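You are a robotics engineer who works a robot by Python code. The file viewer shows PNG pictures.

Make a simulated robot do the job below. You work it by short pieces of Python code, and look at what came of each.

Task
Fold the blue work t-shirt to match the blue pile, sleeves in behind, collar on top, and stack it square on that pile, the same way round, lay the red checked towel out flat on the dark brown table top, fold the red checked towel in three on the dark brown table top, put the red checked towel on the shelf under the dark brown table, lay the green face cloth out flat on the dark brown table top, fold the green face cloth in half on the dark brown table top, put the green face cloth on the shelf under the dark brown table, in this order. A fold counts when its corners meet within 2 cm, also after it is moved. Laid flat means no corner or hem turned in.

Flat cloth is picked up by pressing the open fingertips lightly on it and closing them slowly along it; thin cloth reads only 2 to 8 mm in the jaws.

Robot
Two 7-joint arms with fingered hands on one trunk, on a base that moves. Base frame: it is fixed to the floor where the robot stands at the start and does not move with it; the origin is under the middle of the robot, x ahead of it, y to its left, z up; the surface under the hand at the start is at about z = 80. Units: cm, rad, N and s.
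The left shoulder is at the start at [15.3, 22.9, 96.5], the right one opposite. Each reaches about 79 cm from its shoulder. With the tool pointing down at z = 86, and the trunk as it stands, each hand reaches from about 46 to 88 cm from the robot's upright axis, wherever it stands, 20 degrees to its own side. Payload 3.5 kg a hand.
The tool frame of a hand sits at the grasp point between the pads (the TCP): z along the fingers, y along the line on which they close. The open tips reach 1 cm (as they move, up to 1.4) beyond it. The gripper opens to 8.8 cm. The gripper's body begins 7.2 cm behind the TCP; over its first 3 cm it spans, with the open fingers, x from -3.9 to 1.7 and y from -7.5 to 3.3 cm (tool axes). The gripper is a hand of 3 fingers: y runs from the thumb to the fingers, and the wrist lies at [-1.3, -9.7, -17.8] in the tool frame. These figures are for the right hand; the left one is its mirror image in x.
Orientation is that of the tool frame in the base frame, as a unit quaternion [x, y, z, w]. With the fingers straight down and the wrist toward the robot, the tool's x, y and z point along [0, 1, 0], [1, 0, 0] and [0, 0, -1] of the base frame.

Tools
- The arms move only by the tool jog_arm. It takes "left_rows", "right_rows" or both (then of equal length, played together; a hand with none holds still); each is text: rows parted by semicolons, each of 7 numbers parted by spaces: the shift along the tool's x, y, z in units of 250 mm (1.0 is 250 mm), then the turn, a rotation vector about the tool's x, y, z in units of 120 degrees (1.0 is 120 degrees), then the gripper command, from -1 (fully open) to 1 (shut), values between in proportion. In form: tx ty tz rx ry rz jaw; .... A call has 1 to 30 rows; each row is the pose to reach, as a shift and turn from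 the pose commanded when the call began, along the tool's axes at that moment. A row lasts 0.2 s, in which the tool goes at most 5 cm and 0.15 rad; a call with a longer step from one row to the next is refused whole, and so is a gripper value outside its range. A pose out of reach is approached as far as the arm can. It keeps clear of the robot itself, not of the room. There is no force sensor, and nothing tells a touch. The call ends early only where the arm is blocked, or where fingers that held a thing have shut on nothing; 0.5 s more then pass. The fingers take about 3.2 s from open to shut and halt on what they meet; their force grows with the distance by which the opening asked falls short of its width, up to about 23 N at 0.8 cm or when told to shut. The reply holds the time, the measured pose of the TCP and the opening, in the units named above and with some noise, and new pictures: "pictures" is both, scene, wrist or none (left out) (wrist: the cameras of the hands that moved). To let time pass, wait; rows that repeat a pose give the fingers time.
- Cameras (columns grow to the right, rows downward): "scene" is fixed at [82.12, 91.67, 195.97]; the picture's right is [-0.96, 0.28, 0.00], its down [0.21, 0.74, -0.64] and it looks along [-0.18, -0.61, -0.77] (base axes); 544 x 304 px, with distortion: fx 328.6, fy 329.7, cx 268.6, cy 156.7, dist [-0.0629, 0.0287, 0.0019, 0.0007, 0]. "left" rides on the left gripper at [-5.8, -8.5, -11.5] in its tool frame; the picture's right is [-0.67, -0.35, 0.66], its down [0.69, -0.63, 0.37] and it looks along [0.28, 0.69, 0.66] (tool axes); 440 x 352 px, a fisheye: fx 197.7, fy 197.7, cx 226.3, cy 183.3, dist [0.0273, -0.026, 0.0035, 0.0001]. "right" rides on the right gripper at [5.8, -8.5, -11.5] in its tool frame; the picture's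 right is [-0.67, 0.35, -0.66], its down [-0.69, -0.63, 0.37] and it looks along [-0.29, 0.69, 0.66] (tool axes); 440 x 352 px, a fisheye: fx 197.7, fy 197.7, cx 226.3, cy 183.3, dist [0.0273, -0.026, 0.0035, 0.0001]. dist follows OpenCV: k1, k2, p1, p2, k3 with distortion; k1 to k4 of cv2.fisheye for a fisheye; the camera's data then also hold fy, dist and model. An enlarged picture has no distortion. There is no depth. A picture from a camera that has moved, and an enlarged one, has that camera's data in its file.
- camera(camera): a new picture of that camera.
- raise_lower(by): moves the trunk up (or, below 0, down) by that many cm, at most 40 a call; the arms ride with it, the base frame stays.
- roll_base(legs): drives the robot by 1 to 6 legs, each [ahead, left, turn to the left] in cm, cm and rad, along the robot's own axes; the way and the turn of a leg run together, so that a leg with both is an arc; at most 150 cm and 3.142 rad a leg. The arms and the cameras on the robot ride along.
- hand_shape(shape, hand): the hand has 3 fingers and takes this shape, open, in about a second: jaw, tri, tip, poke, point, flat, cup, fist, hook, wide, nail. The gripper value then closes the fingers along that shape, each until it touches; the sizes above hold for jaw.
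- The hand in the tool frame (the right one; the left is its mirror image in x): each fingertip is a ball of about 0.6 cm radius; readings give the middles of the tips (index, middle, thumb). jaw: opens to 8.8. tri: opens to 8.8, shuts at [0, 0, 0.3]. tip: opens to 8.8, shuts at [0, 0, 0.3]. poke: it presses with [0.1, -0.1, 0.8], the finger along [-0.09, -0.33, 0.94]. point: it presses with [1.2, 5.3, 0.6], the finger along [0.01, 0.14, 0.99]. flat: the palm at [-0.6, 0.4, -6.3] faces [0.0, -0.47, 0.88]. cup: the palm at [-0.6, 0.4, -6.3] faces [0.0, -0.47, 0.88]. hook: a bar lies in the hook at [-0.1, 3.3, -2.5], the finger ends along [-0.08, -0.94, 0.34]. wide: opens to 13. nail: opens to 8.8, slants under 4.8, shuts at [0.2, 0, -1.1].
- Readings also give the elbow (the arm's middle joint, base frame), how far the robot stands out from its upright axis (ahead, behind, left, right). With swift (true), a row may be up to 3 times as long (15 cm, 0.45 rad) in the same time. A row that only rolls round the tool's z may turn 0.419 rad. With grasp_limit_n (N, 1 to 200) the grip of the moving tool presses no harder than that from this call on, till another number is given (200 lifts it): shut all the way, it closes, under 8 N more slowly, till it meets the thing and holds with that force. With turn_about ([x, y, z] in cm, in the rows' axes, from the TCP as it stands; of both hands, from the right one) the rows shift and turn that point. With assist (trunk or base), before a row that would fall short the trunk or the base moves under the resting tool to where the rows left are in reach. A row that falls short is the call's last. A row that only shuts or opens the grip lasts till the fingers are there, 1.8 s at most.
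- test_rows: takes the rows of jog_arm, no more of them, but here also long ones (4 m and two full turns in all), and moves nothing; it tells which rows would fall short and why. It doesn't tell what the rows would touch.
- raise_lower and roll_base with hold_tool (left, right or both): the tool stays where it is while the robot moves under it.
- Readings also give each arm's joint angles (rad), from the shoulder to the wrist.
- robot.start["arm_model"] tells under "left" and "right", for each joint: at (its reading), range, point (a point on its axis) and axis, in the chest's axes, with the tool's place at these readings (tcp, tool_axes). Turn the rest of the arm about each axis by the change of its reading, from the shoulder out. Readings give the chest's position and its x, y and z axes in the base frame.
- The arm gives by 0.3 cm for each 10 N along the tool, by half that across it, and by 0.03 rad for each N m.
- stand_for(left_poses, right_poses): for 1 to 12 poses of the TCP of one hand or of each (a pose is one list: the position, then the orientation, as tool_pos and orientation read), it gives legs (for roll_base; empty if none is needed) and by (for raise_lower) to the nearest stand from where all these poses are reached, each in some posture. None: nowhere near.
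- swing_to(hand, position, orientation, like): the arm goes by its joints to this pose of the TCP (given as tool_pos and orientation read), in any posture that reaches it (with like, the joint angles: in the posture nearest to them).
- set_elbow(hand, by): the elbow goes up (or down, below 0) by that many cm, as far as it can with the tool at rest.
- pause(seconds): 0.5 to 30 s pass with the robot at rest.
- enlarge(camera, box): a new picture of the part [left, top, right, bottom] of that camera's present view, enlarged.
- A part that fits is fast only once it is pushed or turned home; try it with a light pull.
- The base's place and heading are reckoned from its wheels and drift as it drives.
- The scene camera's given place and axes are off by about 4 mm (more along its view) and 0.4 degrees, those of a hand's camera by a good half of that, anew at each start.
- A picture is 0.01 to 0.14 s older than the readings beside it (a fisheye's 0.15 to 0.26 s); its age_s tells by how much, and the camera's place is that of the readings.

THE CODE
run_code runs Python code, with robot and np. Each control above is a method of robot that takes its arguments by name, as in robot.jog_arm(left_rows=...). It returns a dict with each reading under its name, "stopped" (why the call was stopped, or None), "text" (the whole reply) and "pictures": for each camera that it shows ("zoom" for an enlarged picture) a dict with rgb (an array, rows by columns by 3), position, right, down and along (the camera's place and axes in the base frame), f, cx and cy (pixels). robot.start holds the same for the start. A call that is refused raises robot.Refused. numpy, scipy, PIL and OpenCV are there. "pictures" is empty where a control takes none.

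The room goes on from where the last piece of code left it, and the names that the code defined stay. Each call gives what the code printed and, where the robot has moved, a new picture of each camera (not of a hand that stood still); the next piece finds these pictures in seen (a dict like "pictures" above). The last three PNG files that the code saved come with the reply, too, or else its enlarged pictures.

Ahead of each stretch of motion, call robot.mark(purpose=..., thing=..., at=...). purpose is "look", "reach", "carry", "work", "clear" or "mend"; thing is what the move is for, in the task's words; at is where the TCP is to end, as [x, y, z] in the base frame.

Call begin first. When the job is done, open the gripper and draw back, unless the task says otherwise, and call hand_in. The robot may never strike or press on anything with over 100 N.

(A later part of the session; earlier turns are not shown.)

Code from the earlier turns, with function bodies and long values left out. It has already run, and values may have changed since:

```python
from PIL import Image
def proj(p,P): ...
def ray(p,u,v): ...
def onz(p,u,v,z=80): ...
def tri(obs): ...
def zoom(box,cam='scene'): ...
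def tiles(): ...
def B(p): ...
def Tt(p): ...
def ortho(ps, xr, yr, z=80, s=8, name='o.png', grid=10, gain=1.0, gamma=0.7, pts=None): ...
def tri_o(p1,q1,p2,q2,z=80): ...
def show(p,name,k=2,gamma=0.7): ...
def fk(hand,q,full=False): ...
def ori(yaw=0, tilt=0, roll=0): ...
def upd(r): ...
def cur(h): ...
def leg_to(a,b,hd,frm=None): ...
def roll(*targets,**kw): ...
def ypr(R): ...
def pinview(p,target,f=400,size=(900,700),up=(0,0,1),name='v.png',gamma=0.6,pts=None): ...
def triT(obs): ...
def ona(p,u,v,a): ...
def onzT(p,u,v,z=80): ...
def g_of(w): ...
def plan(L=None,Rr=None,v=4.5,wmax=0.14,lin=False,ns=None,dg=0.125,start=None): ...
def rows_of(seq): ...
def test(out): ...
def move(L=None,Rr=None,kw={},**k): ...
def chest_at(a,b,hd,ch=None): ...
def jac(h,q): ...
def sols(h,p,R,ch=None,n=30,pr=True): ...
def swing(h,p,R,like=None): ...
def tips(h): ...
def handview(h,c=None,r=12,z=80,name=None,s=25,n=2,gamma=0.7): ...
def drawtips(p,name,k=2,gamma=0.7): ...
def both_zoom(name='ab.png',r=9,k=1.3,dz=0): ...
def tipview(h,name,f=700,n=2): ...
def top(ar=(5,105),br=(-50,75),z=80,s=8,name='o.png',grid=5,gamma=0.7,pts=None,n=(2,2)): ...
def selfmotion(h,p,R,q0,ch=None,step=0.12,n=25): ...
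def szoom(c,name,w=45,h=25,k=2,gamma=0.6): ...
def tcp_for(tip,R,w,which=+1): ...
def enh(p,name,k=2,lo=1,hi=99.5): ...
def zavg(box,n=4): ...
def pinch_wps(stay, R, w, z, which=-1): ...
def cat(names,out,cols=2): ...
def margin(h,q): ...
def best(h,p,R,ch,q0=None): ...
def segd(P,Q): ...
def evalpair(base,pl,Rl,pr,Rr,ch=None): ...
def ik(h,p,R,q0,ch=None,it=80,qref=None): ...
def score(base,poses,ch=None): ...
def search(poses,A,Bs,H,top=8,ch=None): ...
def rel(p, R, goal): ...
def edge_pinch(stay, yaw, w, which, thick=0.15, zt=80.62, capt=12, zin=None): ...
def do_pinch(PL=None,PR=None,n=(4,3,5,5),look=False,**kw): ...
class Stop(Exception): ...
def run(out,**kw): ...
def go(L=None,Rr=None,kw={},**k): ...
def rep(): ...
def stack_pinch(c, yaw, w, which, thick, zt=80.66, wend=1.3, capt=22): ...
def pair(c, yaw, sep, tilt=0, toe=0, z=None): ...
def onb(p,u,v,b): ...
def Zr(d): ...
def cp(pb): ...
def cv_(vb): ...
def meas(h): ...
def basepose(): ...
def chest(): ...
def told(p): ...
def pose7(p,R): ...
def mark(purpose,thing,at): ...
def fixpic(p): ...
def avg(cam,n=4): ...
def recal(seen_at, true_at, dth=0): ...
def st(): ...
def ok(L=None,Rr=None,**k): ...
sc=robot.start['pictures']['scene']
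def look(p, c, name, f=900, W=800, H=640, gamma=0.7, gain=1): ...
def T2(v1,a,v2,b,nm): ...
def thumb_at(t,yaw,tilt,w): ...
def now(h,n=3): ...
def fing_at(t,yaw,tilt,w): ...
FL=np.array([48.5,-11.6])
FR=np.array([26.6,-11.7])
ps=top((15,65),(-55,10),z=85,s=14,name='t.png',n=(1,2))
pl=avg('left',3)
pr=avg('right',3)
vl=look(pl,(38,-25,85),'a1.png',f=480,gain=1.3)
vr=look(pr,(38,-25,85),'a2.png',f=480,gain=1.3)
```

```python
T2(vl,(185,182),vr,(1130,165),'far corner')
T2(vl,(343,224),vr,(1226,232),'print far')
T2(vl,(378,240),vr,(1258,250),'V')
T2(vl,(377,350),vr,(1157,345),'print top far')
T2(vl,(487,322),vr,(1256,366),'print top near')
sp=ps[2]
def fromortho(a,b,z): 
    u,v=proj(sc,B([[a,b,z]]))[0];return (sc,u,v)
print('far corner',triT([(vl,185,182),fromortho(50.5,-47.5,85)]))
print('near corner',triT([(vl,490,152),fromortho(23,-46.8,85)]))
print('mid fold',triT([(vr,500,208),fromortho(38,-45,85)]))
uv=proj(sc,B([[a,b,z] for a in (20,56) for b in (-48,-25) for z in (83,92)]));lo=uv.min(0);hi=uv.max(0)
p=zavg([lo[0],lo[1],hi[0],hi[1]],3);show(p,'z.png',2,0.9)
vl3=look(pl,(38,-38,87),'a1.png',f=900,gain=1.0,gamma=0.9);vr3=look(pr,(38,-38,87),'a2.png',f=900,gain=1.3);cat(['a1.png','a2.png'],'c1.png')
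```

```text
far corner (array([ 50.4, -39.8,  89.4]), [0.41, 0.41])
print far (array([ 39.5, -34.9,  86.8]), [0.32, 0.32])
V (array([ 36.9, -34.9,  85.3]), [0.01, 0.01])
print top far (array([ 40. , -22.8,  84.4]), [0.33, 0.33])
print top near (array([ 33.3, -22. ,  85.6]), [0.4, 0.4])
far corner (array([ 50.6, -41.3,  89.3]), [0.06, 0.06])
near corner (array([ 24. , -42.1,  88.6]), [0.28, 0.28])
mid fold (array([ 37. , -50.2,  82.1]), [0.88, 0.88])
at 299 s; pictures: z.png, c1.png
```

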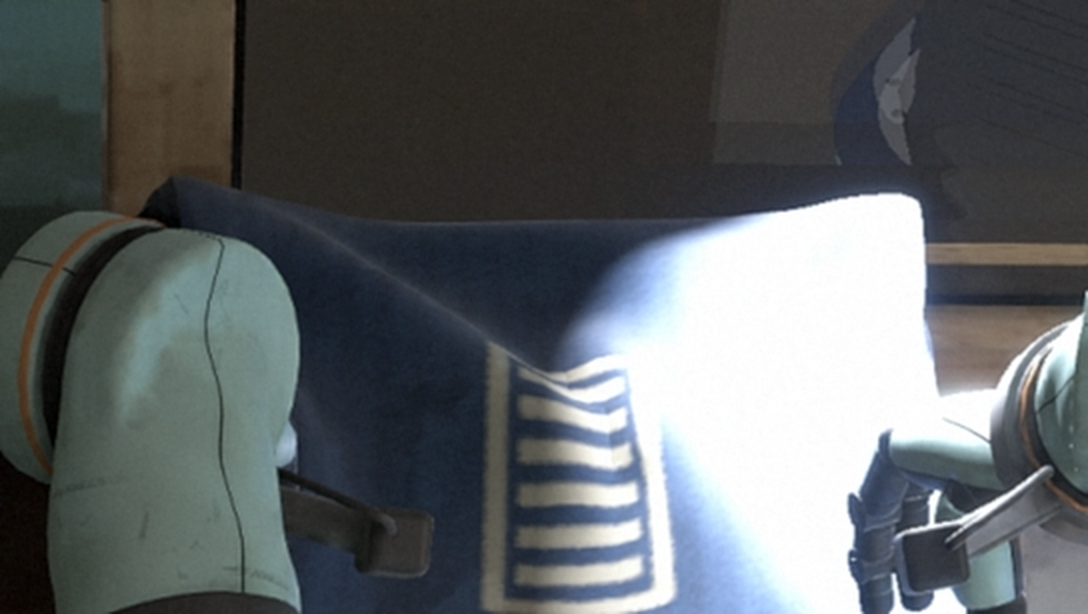

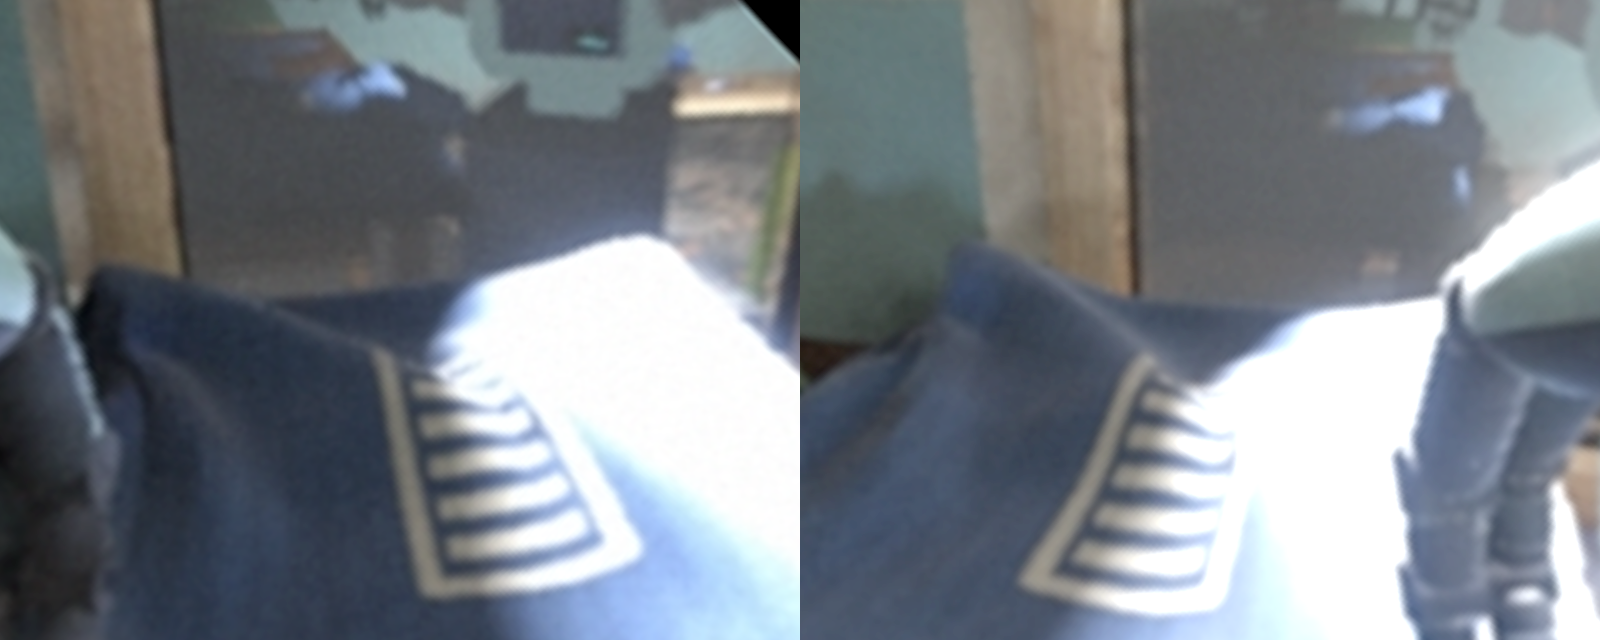

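```python
mark('work','blue work t-shirt',(37.5,-37.5,86))
roll((-13,14,-57))
PLt=np.array([47.3,-32.3]);PRt=np.array([27.0,-32.5])
L=[thumb_at([*PLt,91],-88,4,3.0),thumb_at([*PLt,85.9],-88,8,3.0),thumb_at([*PLt,85.6],-88,2,5.5),thumb_at([*PLt,85.6],-88,1,8.7)]
R_=[thumb_at([*PRt,91],-84,4,3.0),thumb_at([*PRt,85.9],-84,8,3.0),thumb_at([*PRt,85.6],-84,2,5.5),thumb_at([*PRt,85.6],-84,1,8.7)]
go(L,R_,ns=[4,4,5,6],lin=True)
rep()
ps=top((15,65),(-55,10),z=85,s=14,name='t.png',n=(1,2))
pl=avg('left',2);pr=avg('right',2)
vl3=look(pl,(38,-38,86),'a1.png',f=420,gain=1.0,gamma=0.8);vr3=look(pr,(38,-38,86),'a2.png',f=420,gain=1.3);cat(['a1.png','a2.png'],'c1.png')
```

```text
roll [[10.23, -5.36, -0.0049]] stopped None base [-13.1  13.2 -57.2]
19 rows; err {'left': array([ 0.03, -0.14, -0.04]), 'right': array([-0.01, -0.07,  0.02])} w {'left': 7.89, 'right': 7.68}
   left [ 47.51 -37.4   85.9 ] cmd z 85.94 ytr [-88.1   1.3  -0.1] tipz [85.76 85.72 85.69] [[-0.51, 4.97, 0.25], [0.88, 4.9, 0.29], [0.01, -4.97, 0.1]] w 7.89
   right [ 27.51 -37.51  85.96] cmd z 85.94 ytr [-84.1   1.   -0.1] tipz [85.72 85.64 85.73] [[0.57, 3.9, 0.31], [-0.89, 4.88, 0.41], [0.12, -4.43, 0.15]] w 7.68
at 307 s; pictures: scene, right, left, t.png, c1.png
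```

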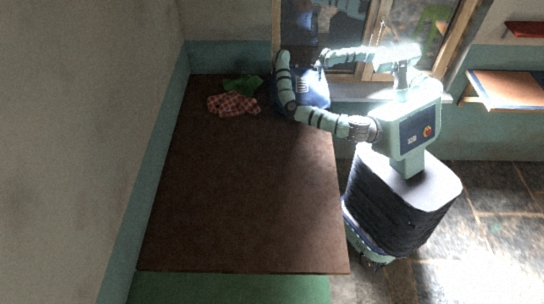

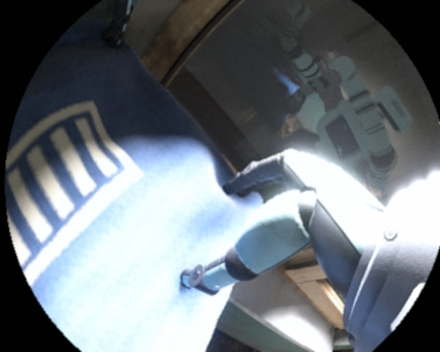

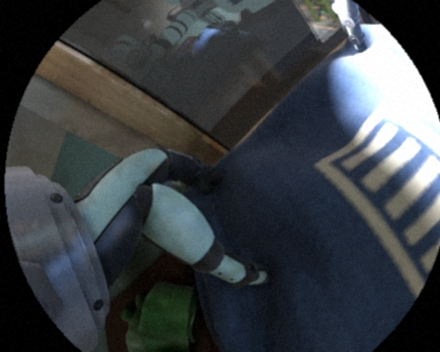

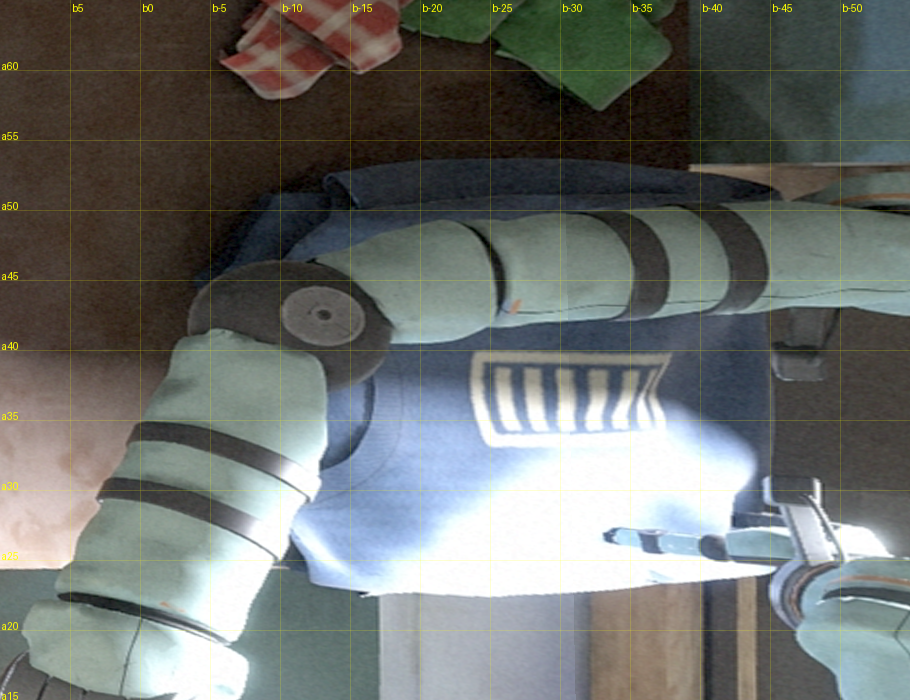

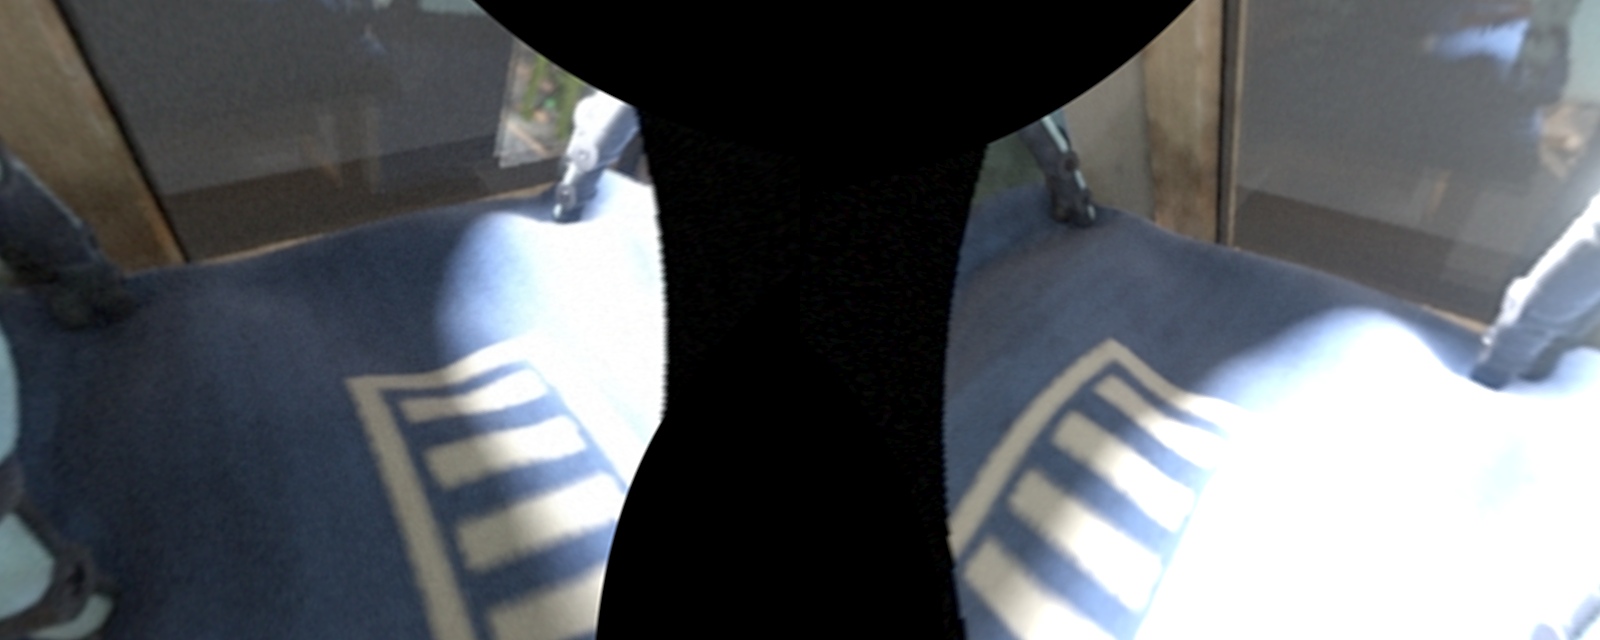

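```python
mark('clear','blue work t-shirt',(40,-12,98))
go([((47.5,-37.2,89),ori(-88,0),8.7),((52,-27,98),ori(-70,0),6)],[((27.5,-37.3,89),ori(-84,0),8.7),((26,-29,98),ori(-65,0),6)],ns=[2,4])
roll((-11,29,-42))
rep()
ps=top((15,95),(-55,10),z=84.5,s=12,name='t.png',n=(2,2))
pl=avg('left',3);pr=avg('right',3)
vl=look(pl,(38,-25,85),'a1.png',f=600,gain=1.3);vr=look(pr,(38,-25,85),'a2.png',f=600,gain=1.3);cat(['a1.png','a2.png'],'c1.png')
```

```text
7 rows; err {'left': array([-0.05, -0.09, -0.06]), 'right': array([-0.07,  0.  , -0.06])} w {'left': 6.53, 'right': 6.29}
roll [[-10.68, 11.89, 0.2649]] stopped None base [-10.7  29.3 -41.6]
   left [62.52  7.07 97.89] cmd z 0.00 ytr [-54.9  -0.1   0. ] tipz [97.45 97.59 97.62] [[-0.57, 3.56, 0.43], [0.9, 3.64, 0.29], [0.0, -3.75, 0.28]] w 6.22
   right [37.92 -1.58 97.9 ] cmd z 0.00 ytr [-50.1   0.1   0.1] tipz [97.6  97.6  97.59] [[0.55, 3.66, 0.31], [-0.95, 3.57, 0.31], [0.01, -3.69, 0.3]] w 6.12
at 311 s; pictures: scene, right, left, t.png, c1.png
```

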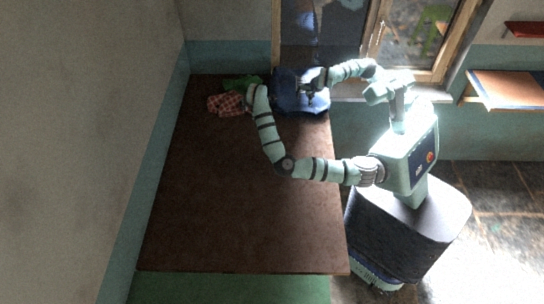

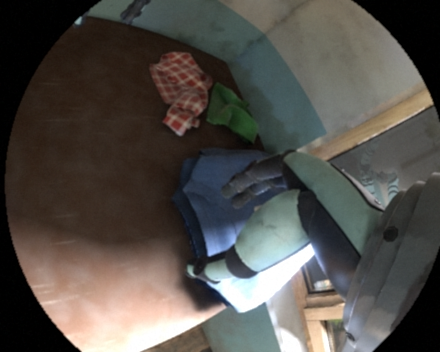

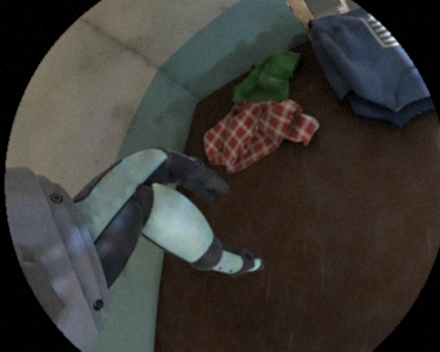

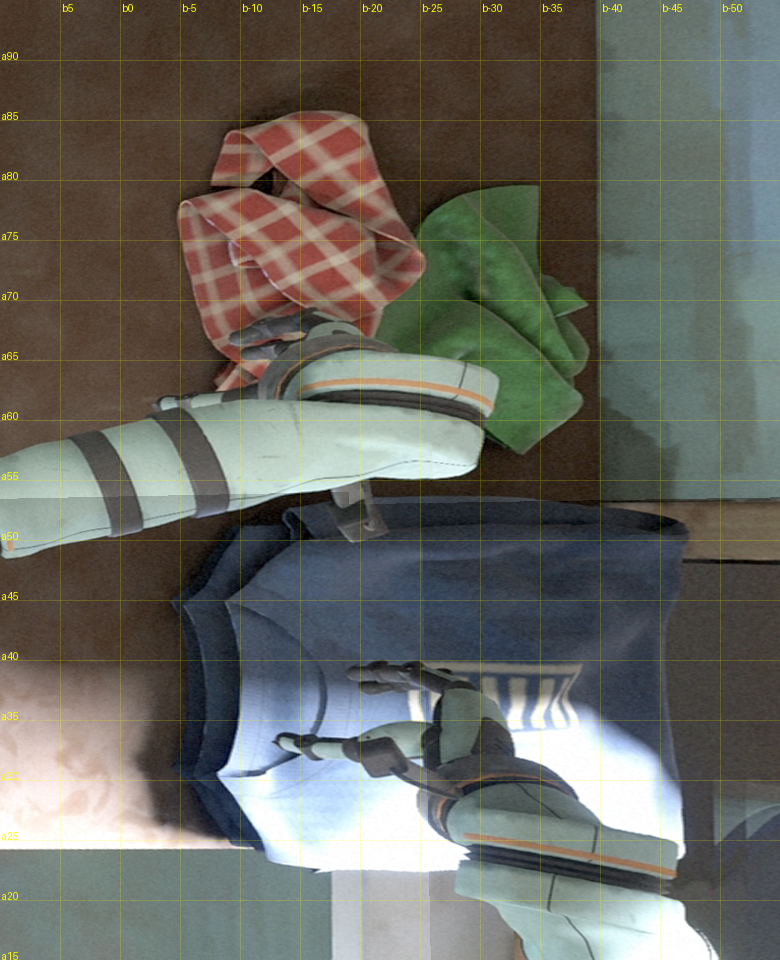

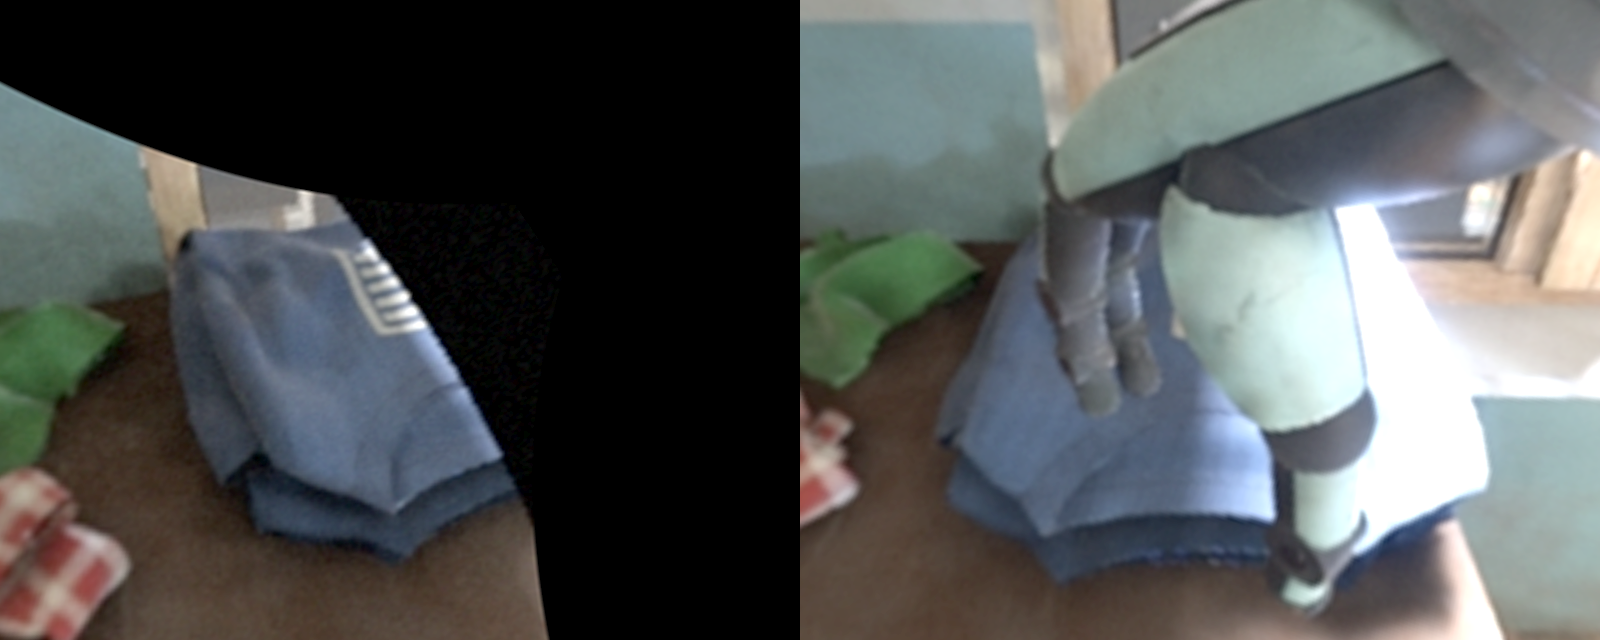

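```python
def sz(ar,br,zr=(82,88),n=4):
    uv=proj(sc,B([[a,b,z] for a in ar for b in br for z in zr]));lo=np.maximum(uv.min(0),0);hi=np.minimum(uv.max(0),[544,304])
    return zavg([lo[0],lo[1],hi[0]+1,hi[1]+1],n)
p1=sz((42,56),(-22,-4));p2=sz((19,33),(-22,-4));p3=sz((40,56),(-48,-28));
def sv(p,name,gain=1,gamma=0.7,k=1.5):
    im=(np.clip(p['rgb']/255.*gain,0,1)**gamma*255).astype(np.uint8);Image.fromarray(im).resize((int(im.shape[1]*k),int(im.shape[0]*k)),Image.LANCZOS).save(name)
sv(p1,'a1.png',2.2);sv(p2,'a2.png',1,1.5);cat(['a1.png','a2.png'],'c1.png')
sv(p3,'a1.png',2.2);
pl=avg('left',6);pr=avg('right',6)
vl=look(pl,(51,-25,85),'a2.png',f=1300,gain=1.6);cat(['a1.png','a2.png'],'c2.png')
vr1=look(pr,(51,-15,85),'a1.png',f=1500,gain=1.3);vr2=look(pr,(24,-15,85),'a2.png',f=1200,gain=1,gamma=1.3);cat(['a1.png','a2.png'],'c3.png')
```

```text
at 311 s; pictures: c1.png, c2.png, c3.png
```

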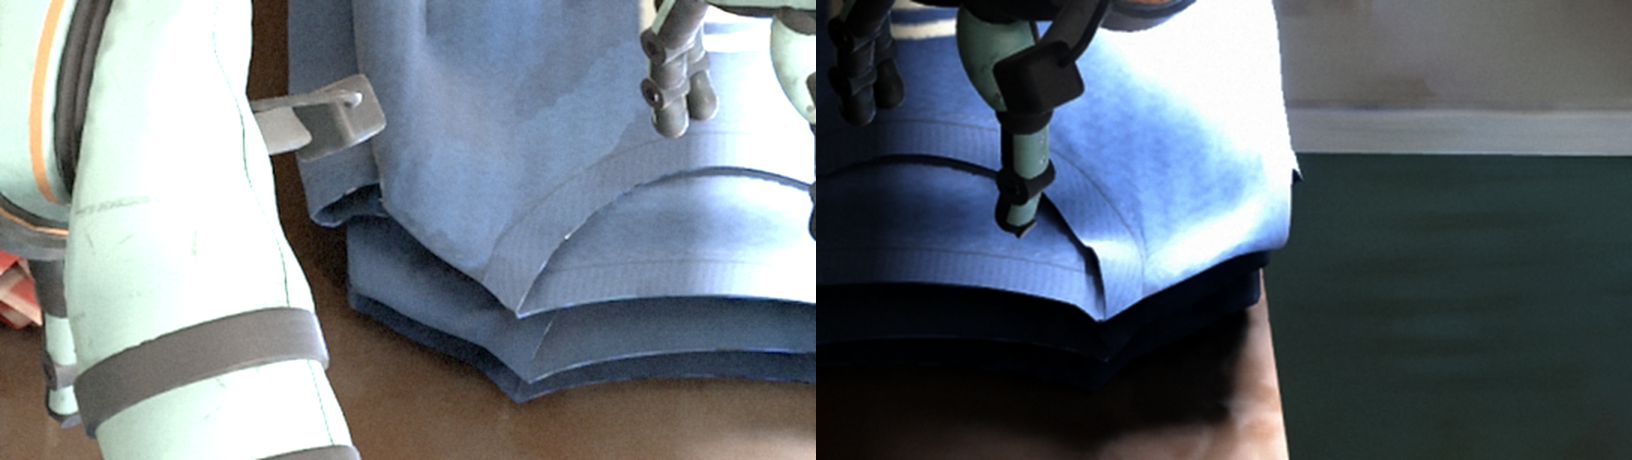

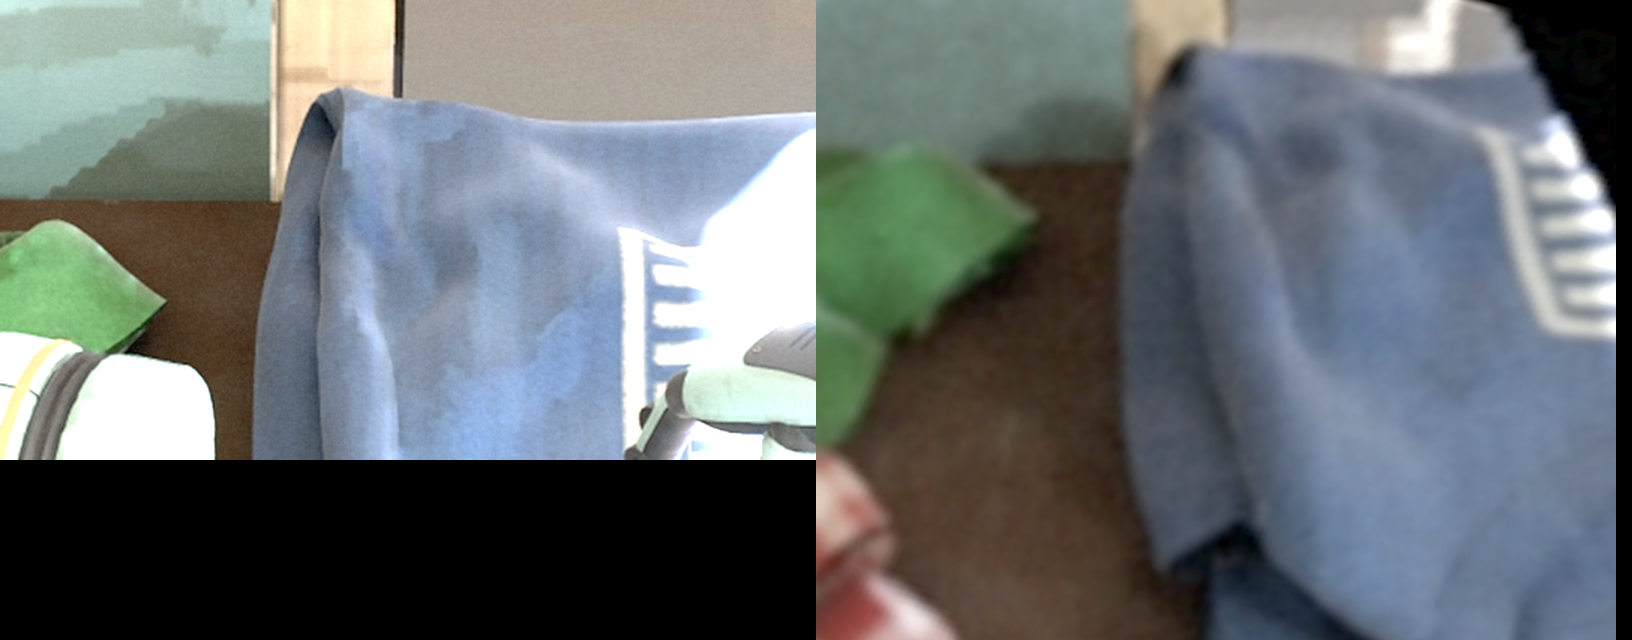

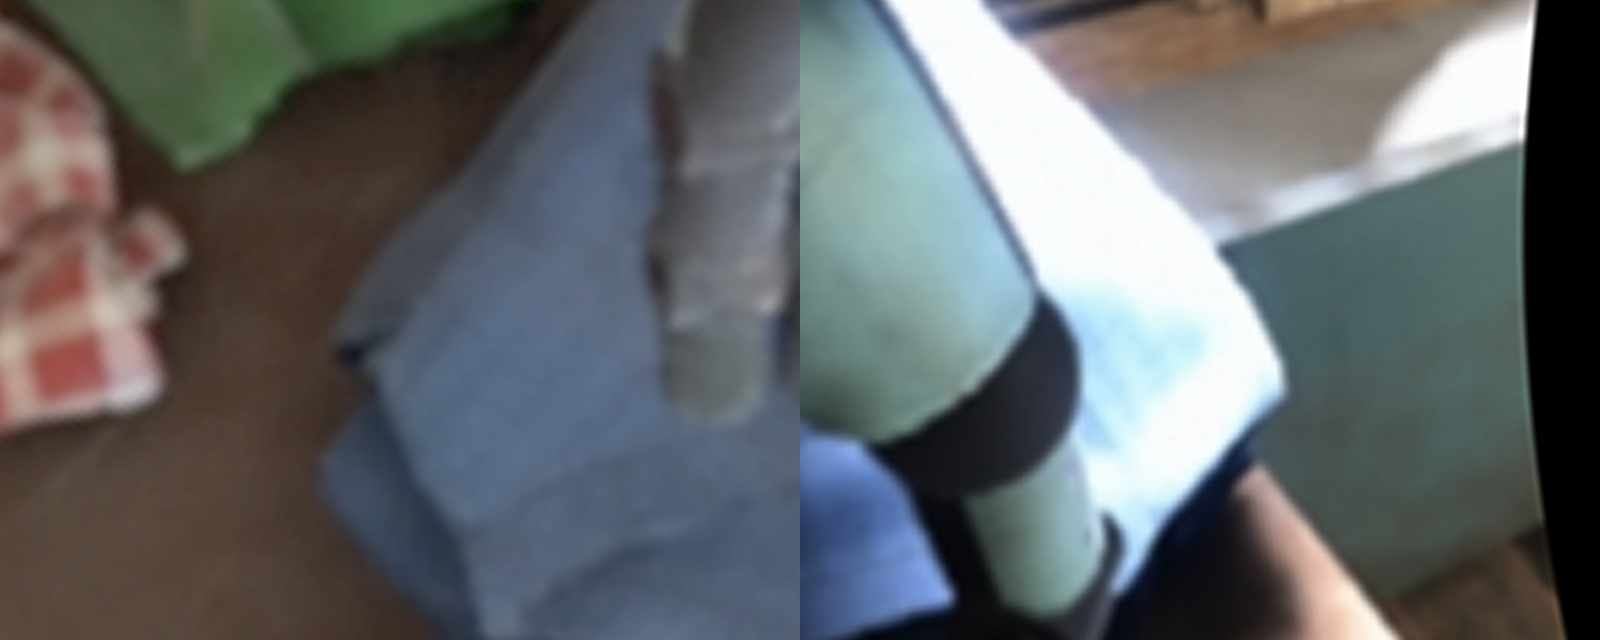

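```python
print('far corner',triT([(vl,1190-816,50),(p3,338/1.5,90/1.5)]))
print('print far end',triT([(vl,1482-816,130),(p3,620/1.5,228/1.5)]))
print('hem far',triT([(vl,1168-816,575),(p1,312/1.5,222/1.5)]),triT([(vr1,335,345),(p1,312/1.5,222/1.5)]))
print('shoulder far',triT([(vl,1257-816,545),(p1,383/1.5,205/1.5)]),triT([(vr1,375,362),(p1,383/1.5,205/1.5)]))
print('pile far sh',triT([(vr1,320,465),(p1,350/1.5,288/1.5)]))
print('shoulder near',triT([(vr2,1287-800,388),(p2,(1288-816)/1.5,243/1.5)]))
for nm,pp,u,v,z in [('pile tip',p1,530,381,83.3),('shirt tip',p1,520,316,85),('near tip',p2,1103-816,320,85),('near hem',p2,1302-816,178,83.5)]:
    print(nm,onzT(pp,u/1.5,v/1.5,z).round(1))
```

```text
far corner (array([ 50.9, -44.7,  86.3]), [0.24, 0.24])
print far end (array([ 39.8, -35.9,  86.4]), [0.04, 0.04])
hem far (array([ 52.7, -15. ,  83.3]), [0.17, 0.17]) (array([ 52.5, -14.4,  83.9]), [0.0, 0.0])
shoulder far (array([ 49.9, -19.3,  80.4]), [0.15, 0.15]) (array([ 49.9, -12. ,  86.7]), [0.15, 0.15])
pile far sh (array([ 51. , -11.3,  83.3]), [0.09, 0.09])
shoulder near (array([ 23.6, -10.6,  86. ]), [0.17, 0.17])
pile tip [44.4 -6.6 83.3]
shirt tip [44.8 -8.2 85. ]
near tip [30.4 -7.7 85. ]
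near hem [ 22.  -17.3  83.5]
at 311 s; pictures: none, as the robot has not moved
```

```python
p=sz((54,90),(-30,-5),(80,87),6);sv(p,'z.png',1.6,0.7,2.5);pT=p
vl=look(pl,(72,-17,82),'a1.png',f=900,gain=1.4);vr=look(pr,(72,-17,82),'a2.png',f=1300,gain=1.4);cat(['a1.png','a2.png'],'c1.png')
```

```text
at 311 s; pictures: z.png, c1.png
```

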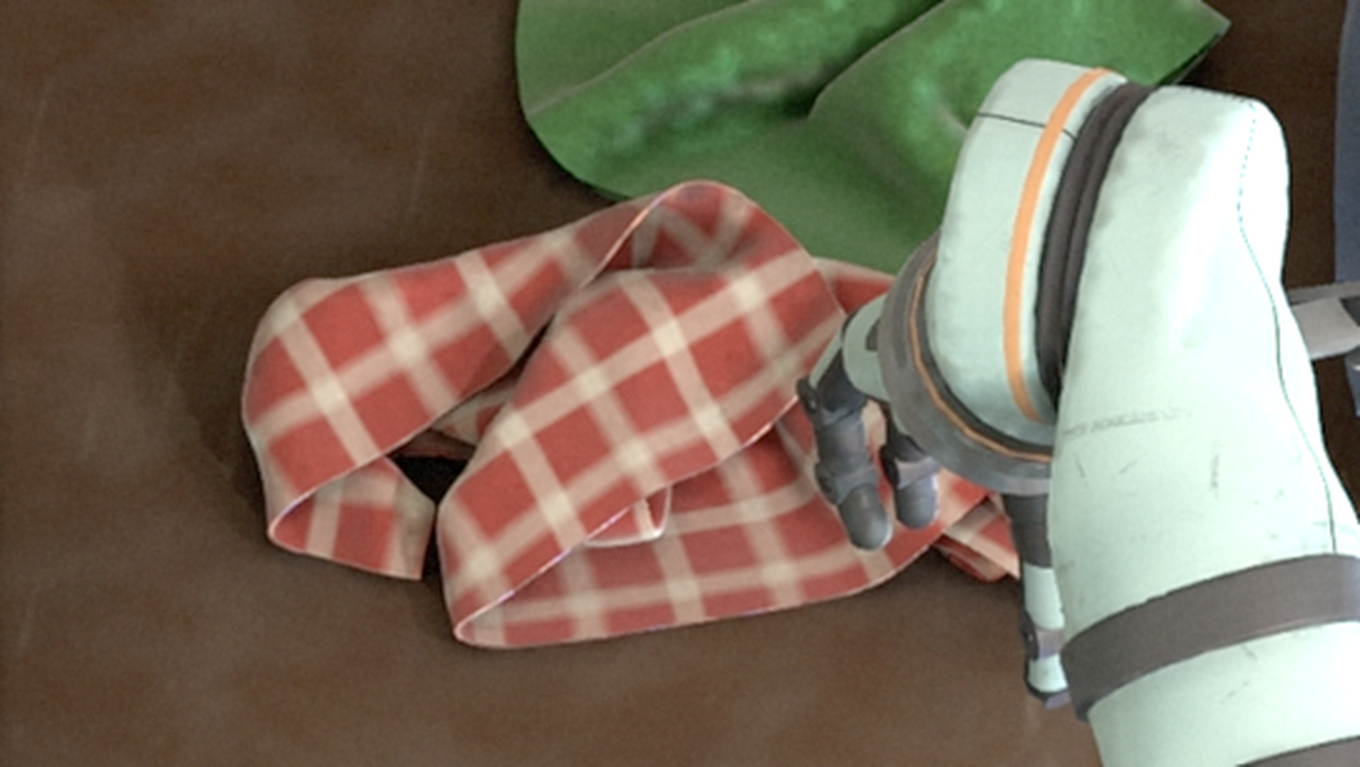

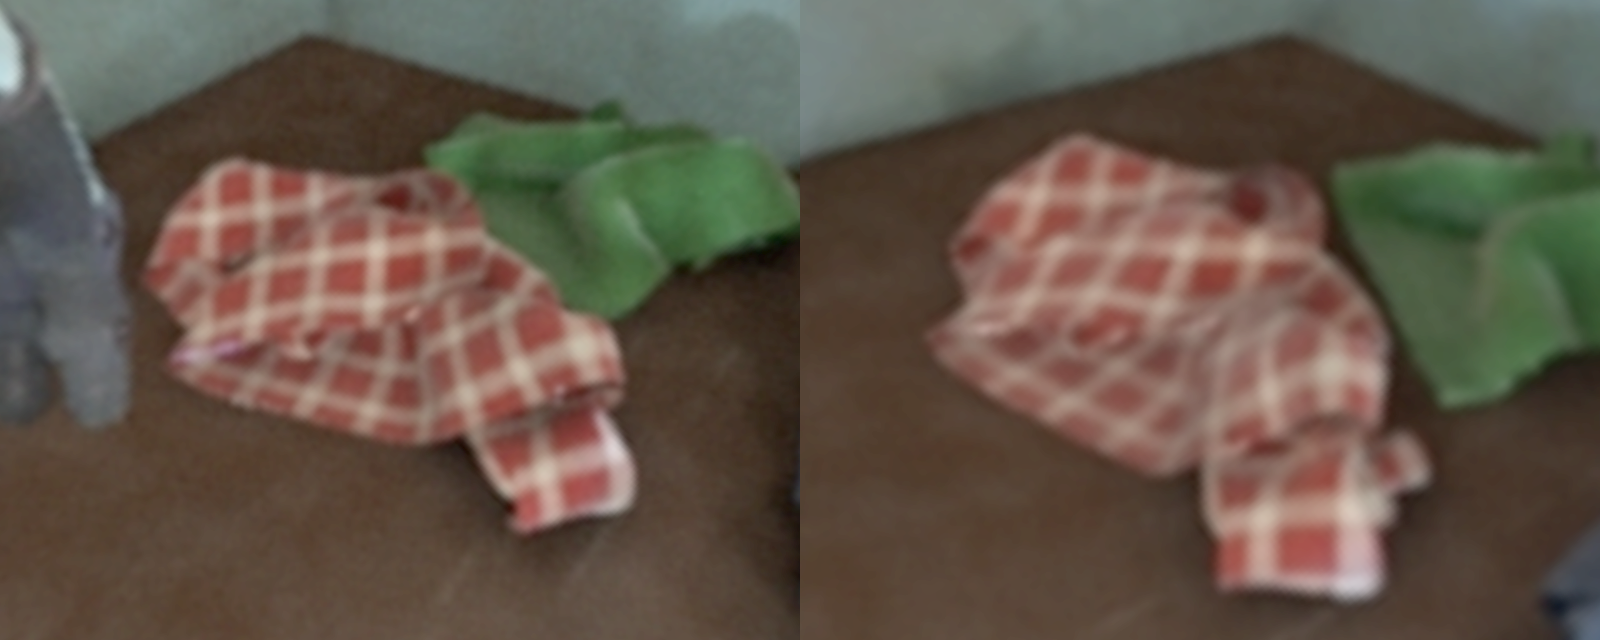

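```python
for base in [(-9,15,-48),(-11,17,-50),(-12,18,-55)]:
    evalpair(base,np.array([55,-27,83.8]),ori(-90),np.array([20,-25,83.8]),ori(-85))
    evalpair(base,np.array([52,-27,85.5]),ori(-90),np.array([23,-25,85.5]),ori(-85))
```

```text
(-9, 15, -48) L e0.0 m0.92 [ 1.7  1.  -0.9  1.2  1.9 -1.4  0.2] [48.  9. 94.] | R e0.0 m0.05 [ 2.7  0.7 -1.9  2.1  2.2 -1.7  3. ] [ -2. -31. 116.] d35
(-9, 15, -48) L e0.0 m0.92 [ 1.7  1.  -0.9  1.3  1.9 -1.4  0.3] [48. 10. 95.] | R e0.0 m0.13 [ 2.7  0.7 -1.9  2.   2.2 -1.8  2.9] [ -1. -30. 116.] d29
(-11, 17, -50) L e0.0 m0.91 [ 1.7  0.9 -0.8  1.   2.  -1.4  0.1] [45.  8. 95.] | R e0.0 m0.13 [ 2.6  0.7 -1.9  2.   2.1 -1.8  2.9] [ -4. -30. 114.] d34
(-11, 17, -50) L e0.0 m0.91 [ 1.8  1.  -0.9  1.1  2.  -1.5  0.2] [45.  9. 95.] | R e0.0 m0.21 [ 2.6  0.6 -1.8  1.8  2.2 -1.8  2.8] [ -2. -28. 114.] d29
(-12, 18, -55) L e0.0 m0.88 [ 1.7  1.1 -0.8  1.   2.  -1.4  0.1] [45.  8. 95.] | R e0.0 m0.23 [ 2.6  0.6 -1.8  1.8  2.1 -1.8  2.8] [ -6. -28. 112.] d33
(-12, 18, -55) L e0.0 m0.88 [ 1.7  1.1 -0.8  1.2  2.  -1.5  0.2] [45.  9. 95.] | R e0.0 m0.30 [ 2.6  0.5 -1.8  1.7  2.2 -1.8  2.7] [ -4. -27. 112.] d29
at 311 s; pictures: none, as the robot has not moved
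```

```python
G=(-12.5,19,-59)
evalpair(G,np.array([55.3,-27,83.8]),ori(-90),np.array([20,-24,83.8]),ori(-86))
mark('work','blue work t-shirt',(37.5,-26,85))
roll(G)
go([((55.5,-26,91),ori(-86),8.7),((55.6,-27,85.5),ori(-90),8.7)],[((21,-23,92),ori(-80),8.7),((19.8,-24,85.5),ori(-87),8.7)],v=[4,2.5])
rep()
ps=top((15,65),(-55,10),z=84,s=14,name='t.png',n=(1,2))
pl=handview('left',(52,-27),r=14,z=84,name='hl.png',s=25,n=3);pr=handview('right',(23,-25),r=14,z=84,name='hr.png',s=25,n=3,gamma=1.2);cat(['hl.png','hr.png'],'c.png')
```

```text
(-12.5, 19, -59) L e0.0 m0.85 [ 1.6  1.2 -0.8  1.   2.  -1.4  0.1] [44.  8. 95.] | R e0.0 m0.28 [ 2.5  0.5 -1.8  1.7  2.1 -1.8  2.7] [ -6. -26. 112.] d31
roll [[6.81, -8.01, -0.3028]] stopped None base [-12.8  19.1 -59.3]
8 rows; err {'left': array([-0.08, -0.14, -0.07]), 'right': array([-0.  , -0.12,  0.01])} w {'left': 8.5, 'right': 8.13}
   left [ 55.52 -27.14  85.43] cmd z 85.50 ytr [-89.9  -0.1   0.2] tipz [85.25 85.08 85.25] [[-0.49, 4.91, 0.17], [0.9, 4.86, 0.34], [0.01, -4.99, 0.19]] w 8.5
   right [ 19.8  -24.12  85.51] cmd z 85.50 ytr [-87.    0.2   0. ] tipz [85.31 85.29 85.39] [[0.49, 4.93, 0.22], [-0.86, 4.86, 0.24], [0.04, -5.07, 0.1]] w 8.13
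at 316 s; pictures: scene, right, left, t.png, c.png
```

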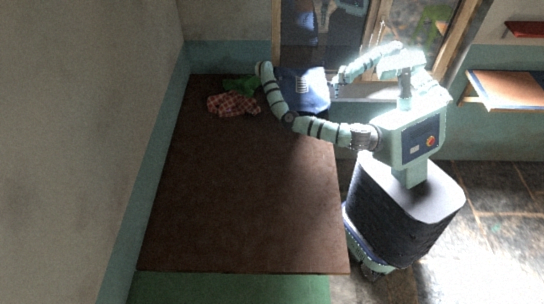

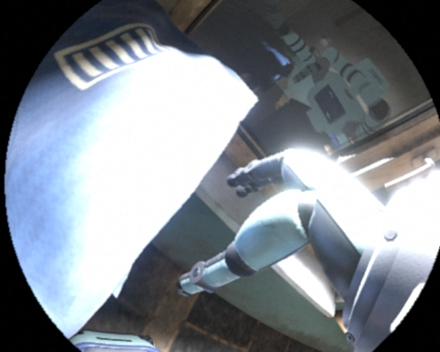

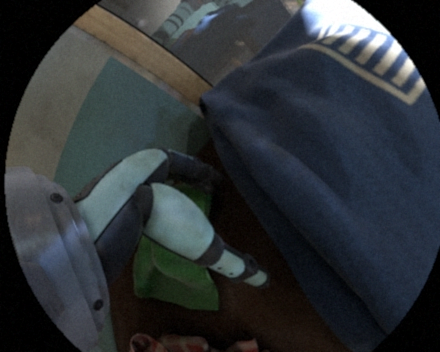

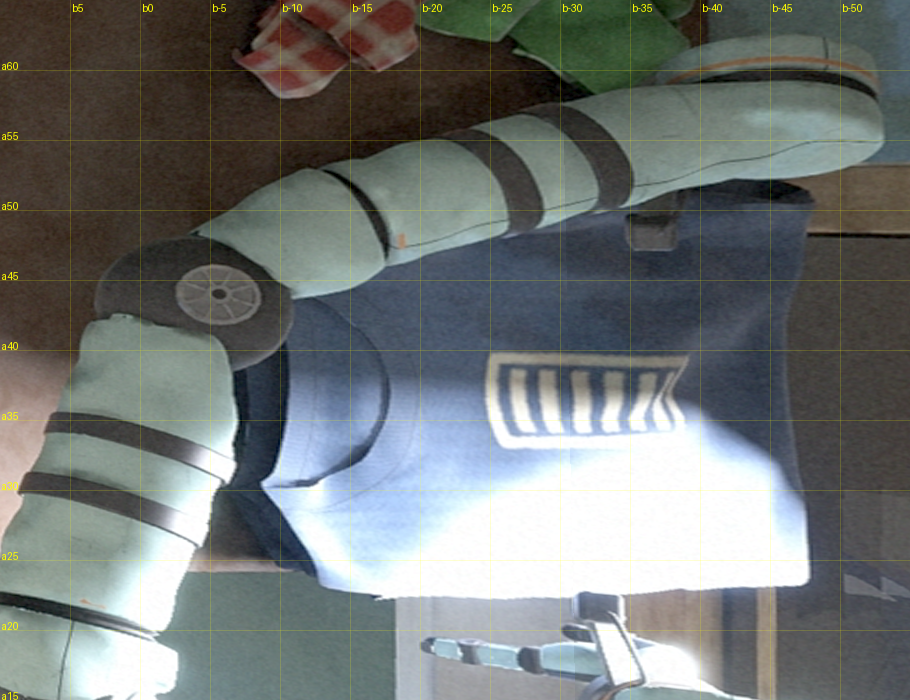

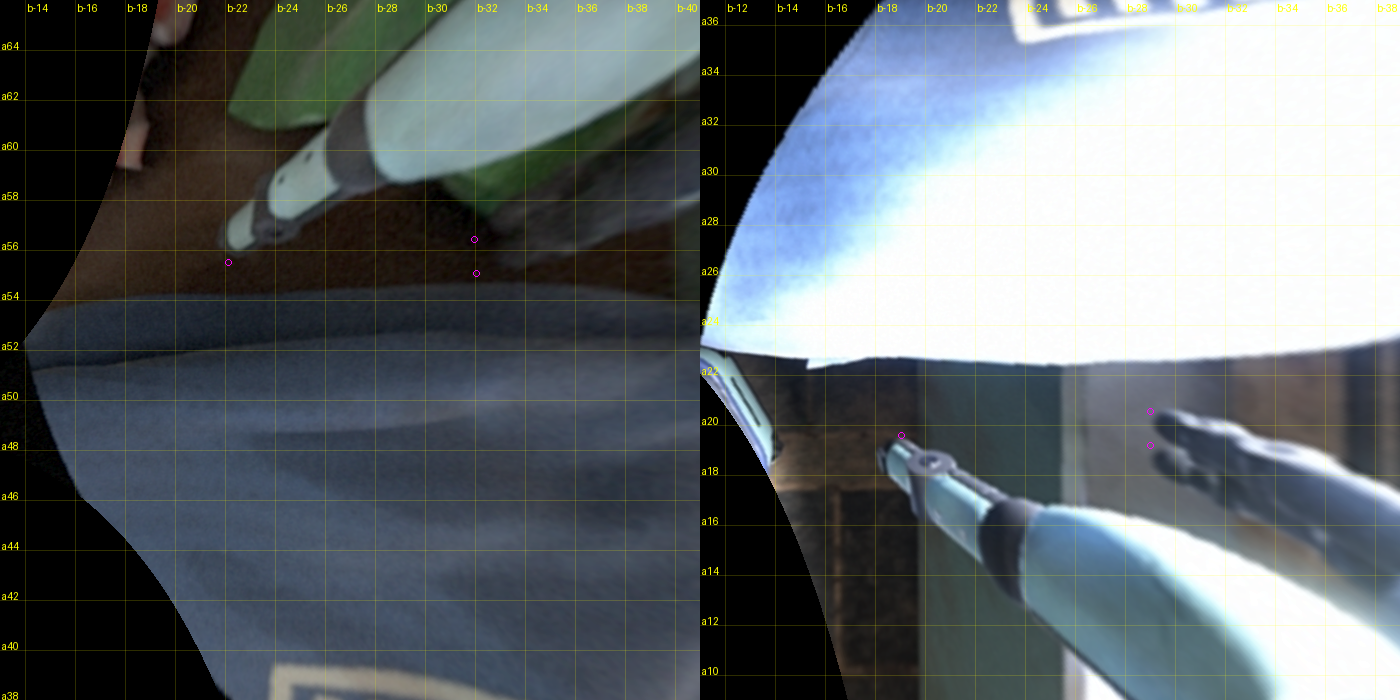

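```python
go([((55.2,-27,83.8),ori(-87),8.7),((53.0,-27,84.1),ori(-87),8.7),((52.0,-27,85.1),ori(-87),8.7)],
   [((20.3,-23.5,83.8),ori(-90),8.7),((22.2,-23.5,84.1),ori(-91),8.7),((22.9,-23.5,85.0),ori(-91),8.7)],ns=[2,3,3],lin=True)
rep()
pl=handview('left',(52,-27),r=14,z=84.5,name='hl.png',s=25,n=2);pr=handview('right',(23,-25),r=14,z=84.5,name='hr.png',s=25,n=2,gamma=1.2);cat(['hl.png','hr.png'],'c.png')
ps=top((15,65),(-55,10),z=84,s=14,name='t.png',n=(1,2))
```

```text
8 rows; err {'left': array([-0.01, -0.06, -0.02]), 'right': array([-0.02, -0.1 , -0.05])} w {'left': 8.06, 'right': 8.13}
   left [ 51.99 -27.06  85.08] cmd z 85.10 ytr [-87.2  -0.2   0.1] tipz [84.89 84.72 84.98] [[-0.49, 4.91, 0.17], [0.9, 4.86, 0.34], [-0.08, -4.92, 0.12]] w 8.06
   right [ 22.88 -23.6   84.95] cmd z 85.00 ytr [-91.1  -0.    0. ] tipz [84.73 84.71 84.85] [[0.49, 4.93, 0.22], [-0.86, 4.86, 0.24], [0.04, -5.07, 0.1]] w 8.13
at 320 s; pictures: scene, right, left, c.png, t.png
```

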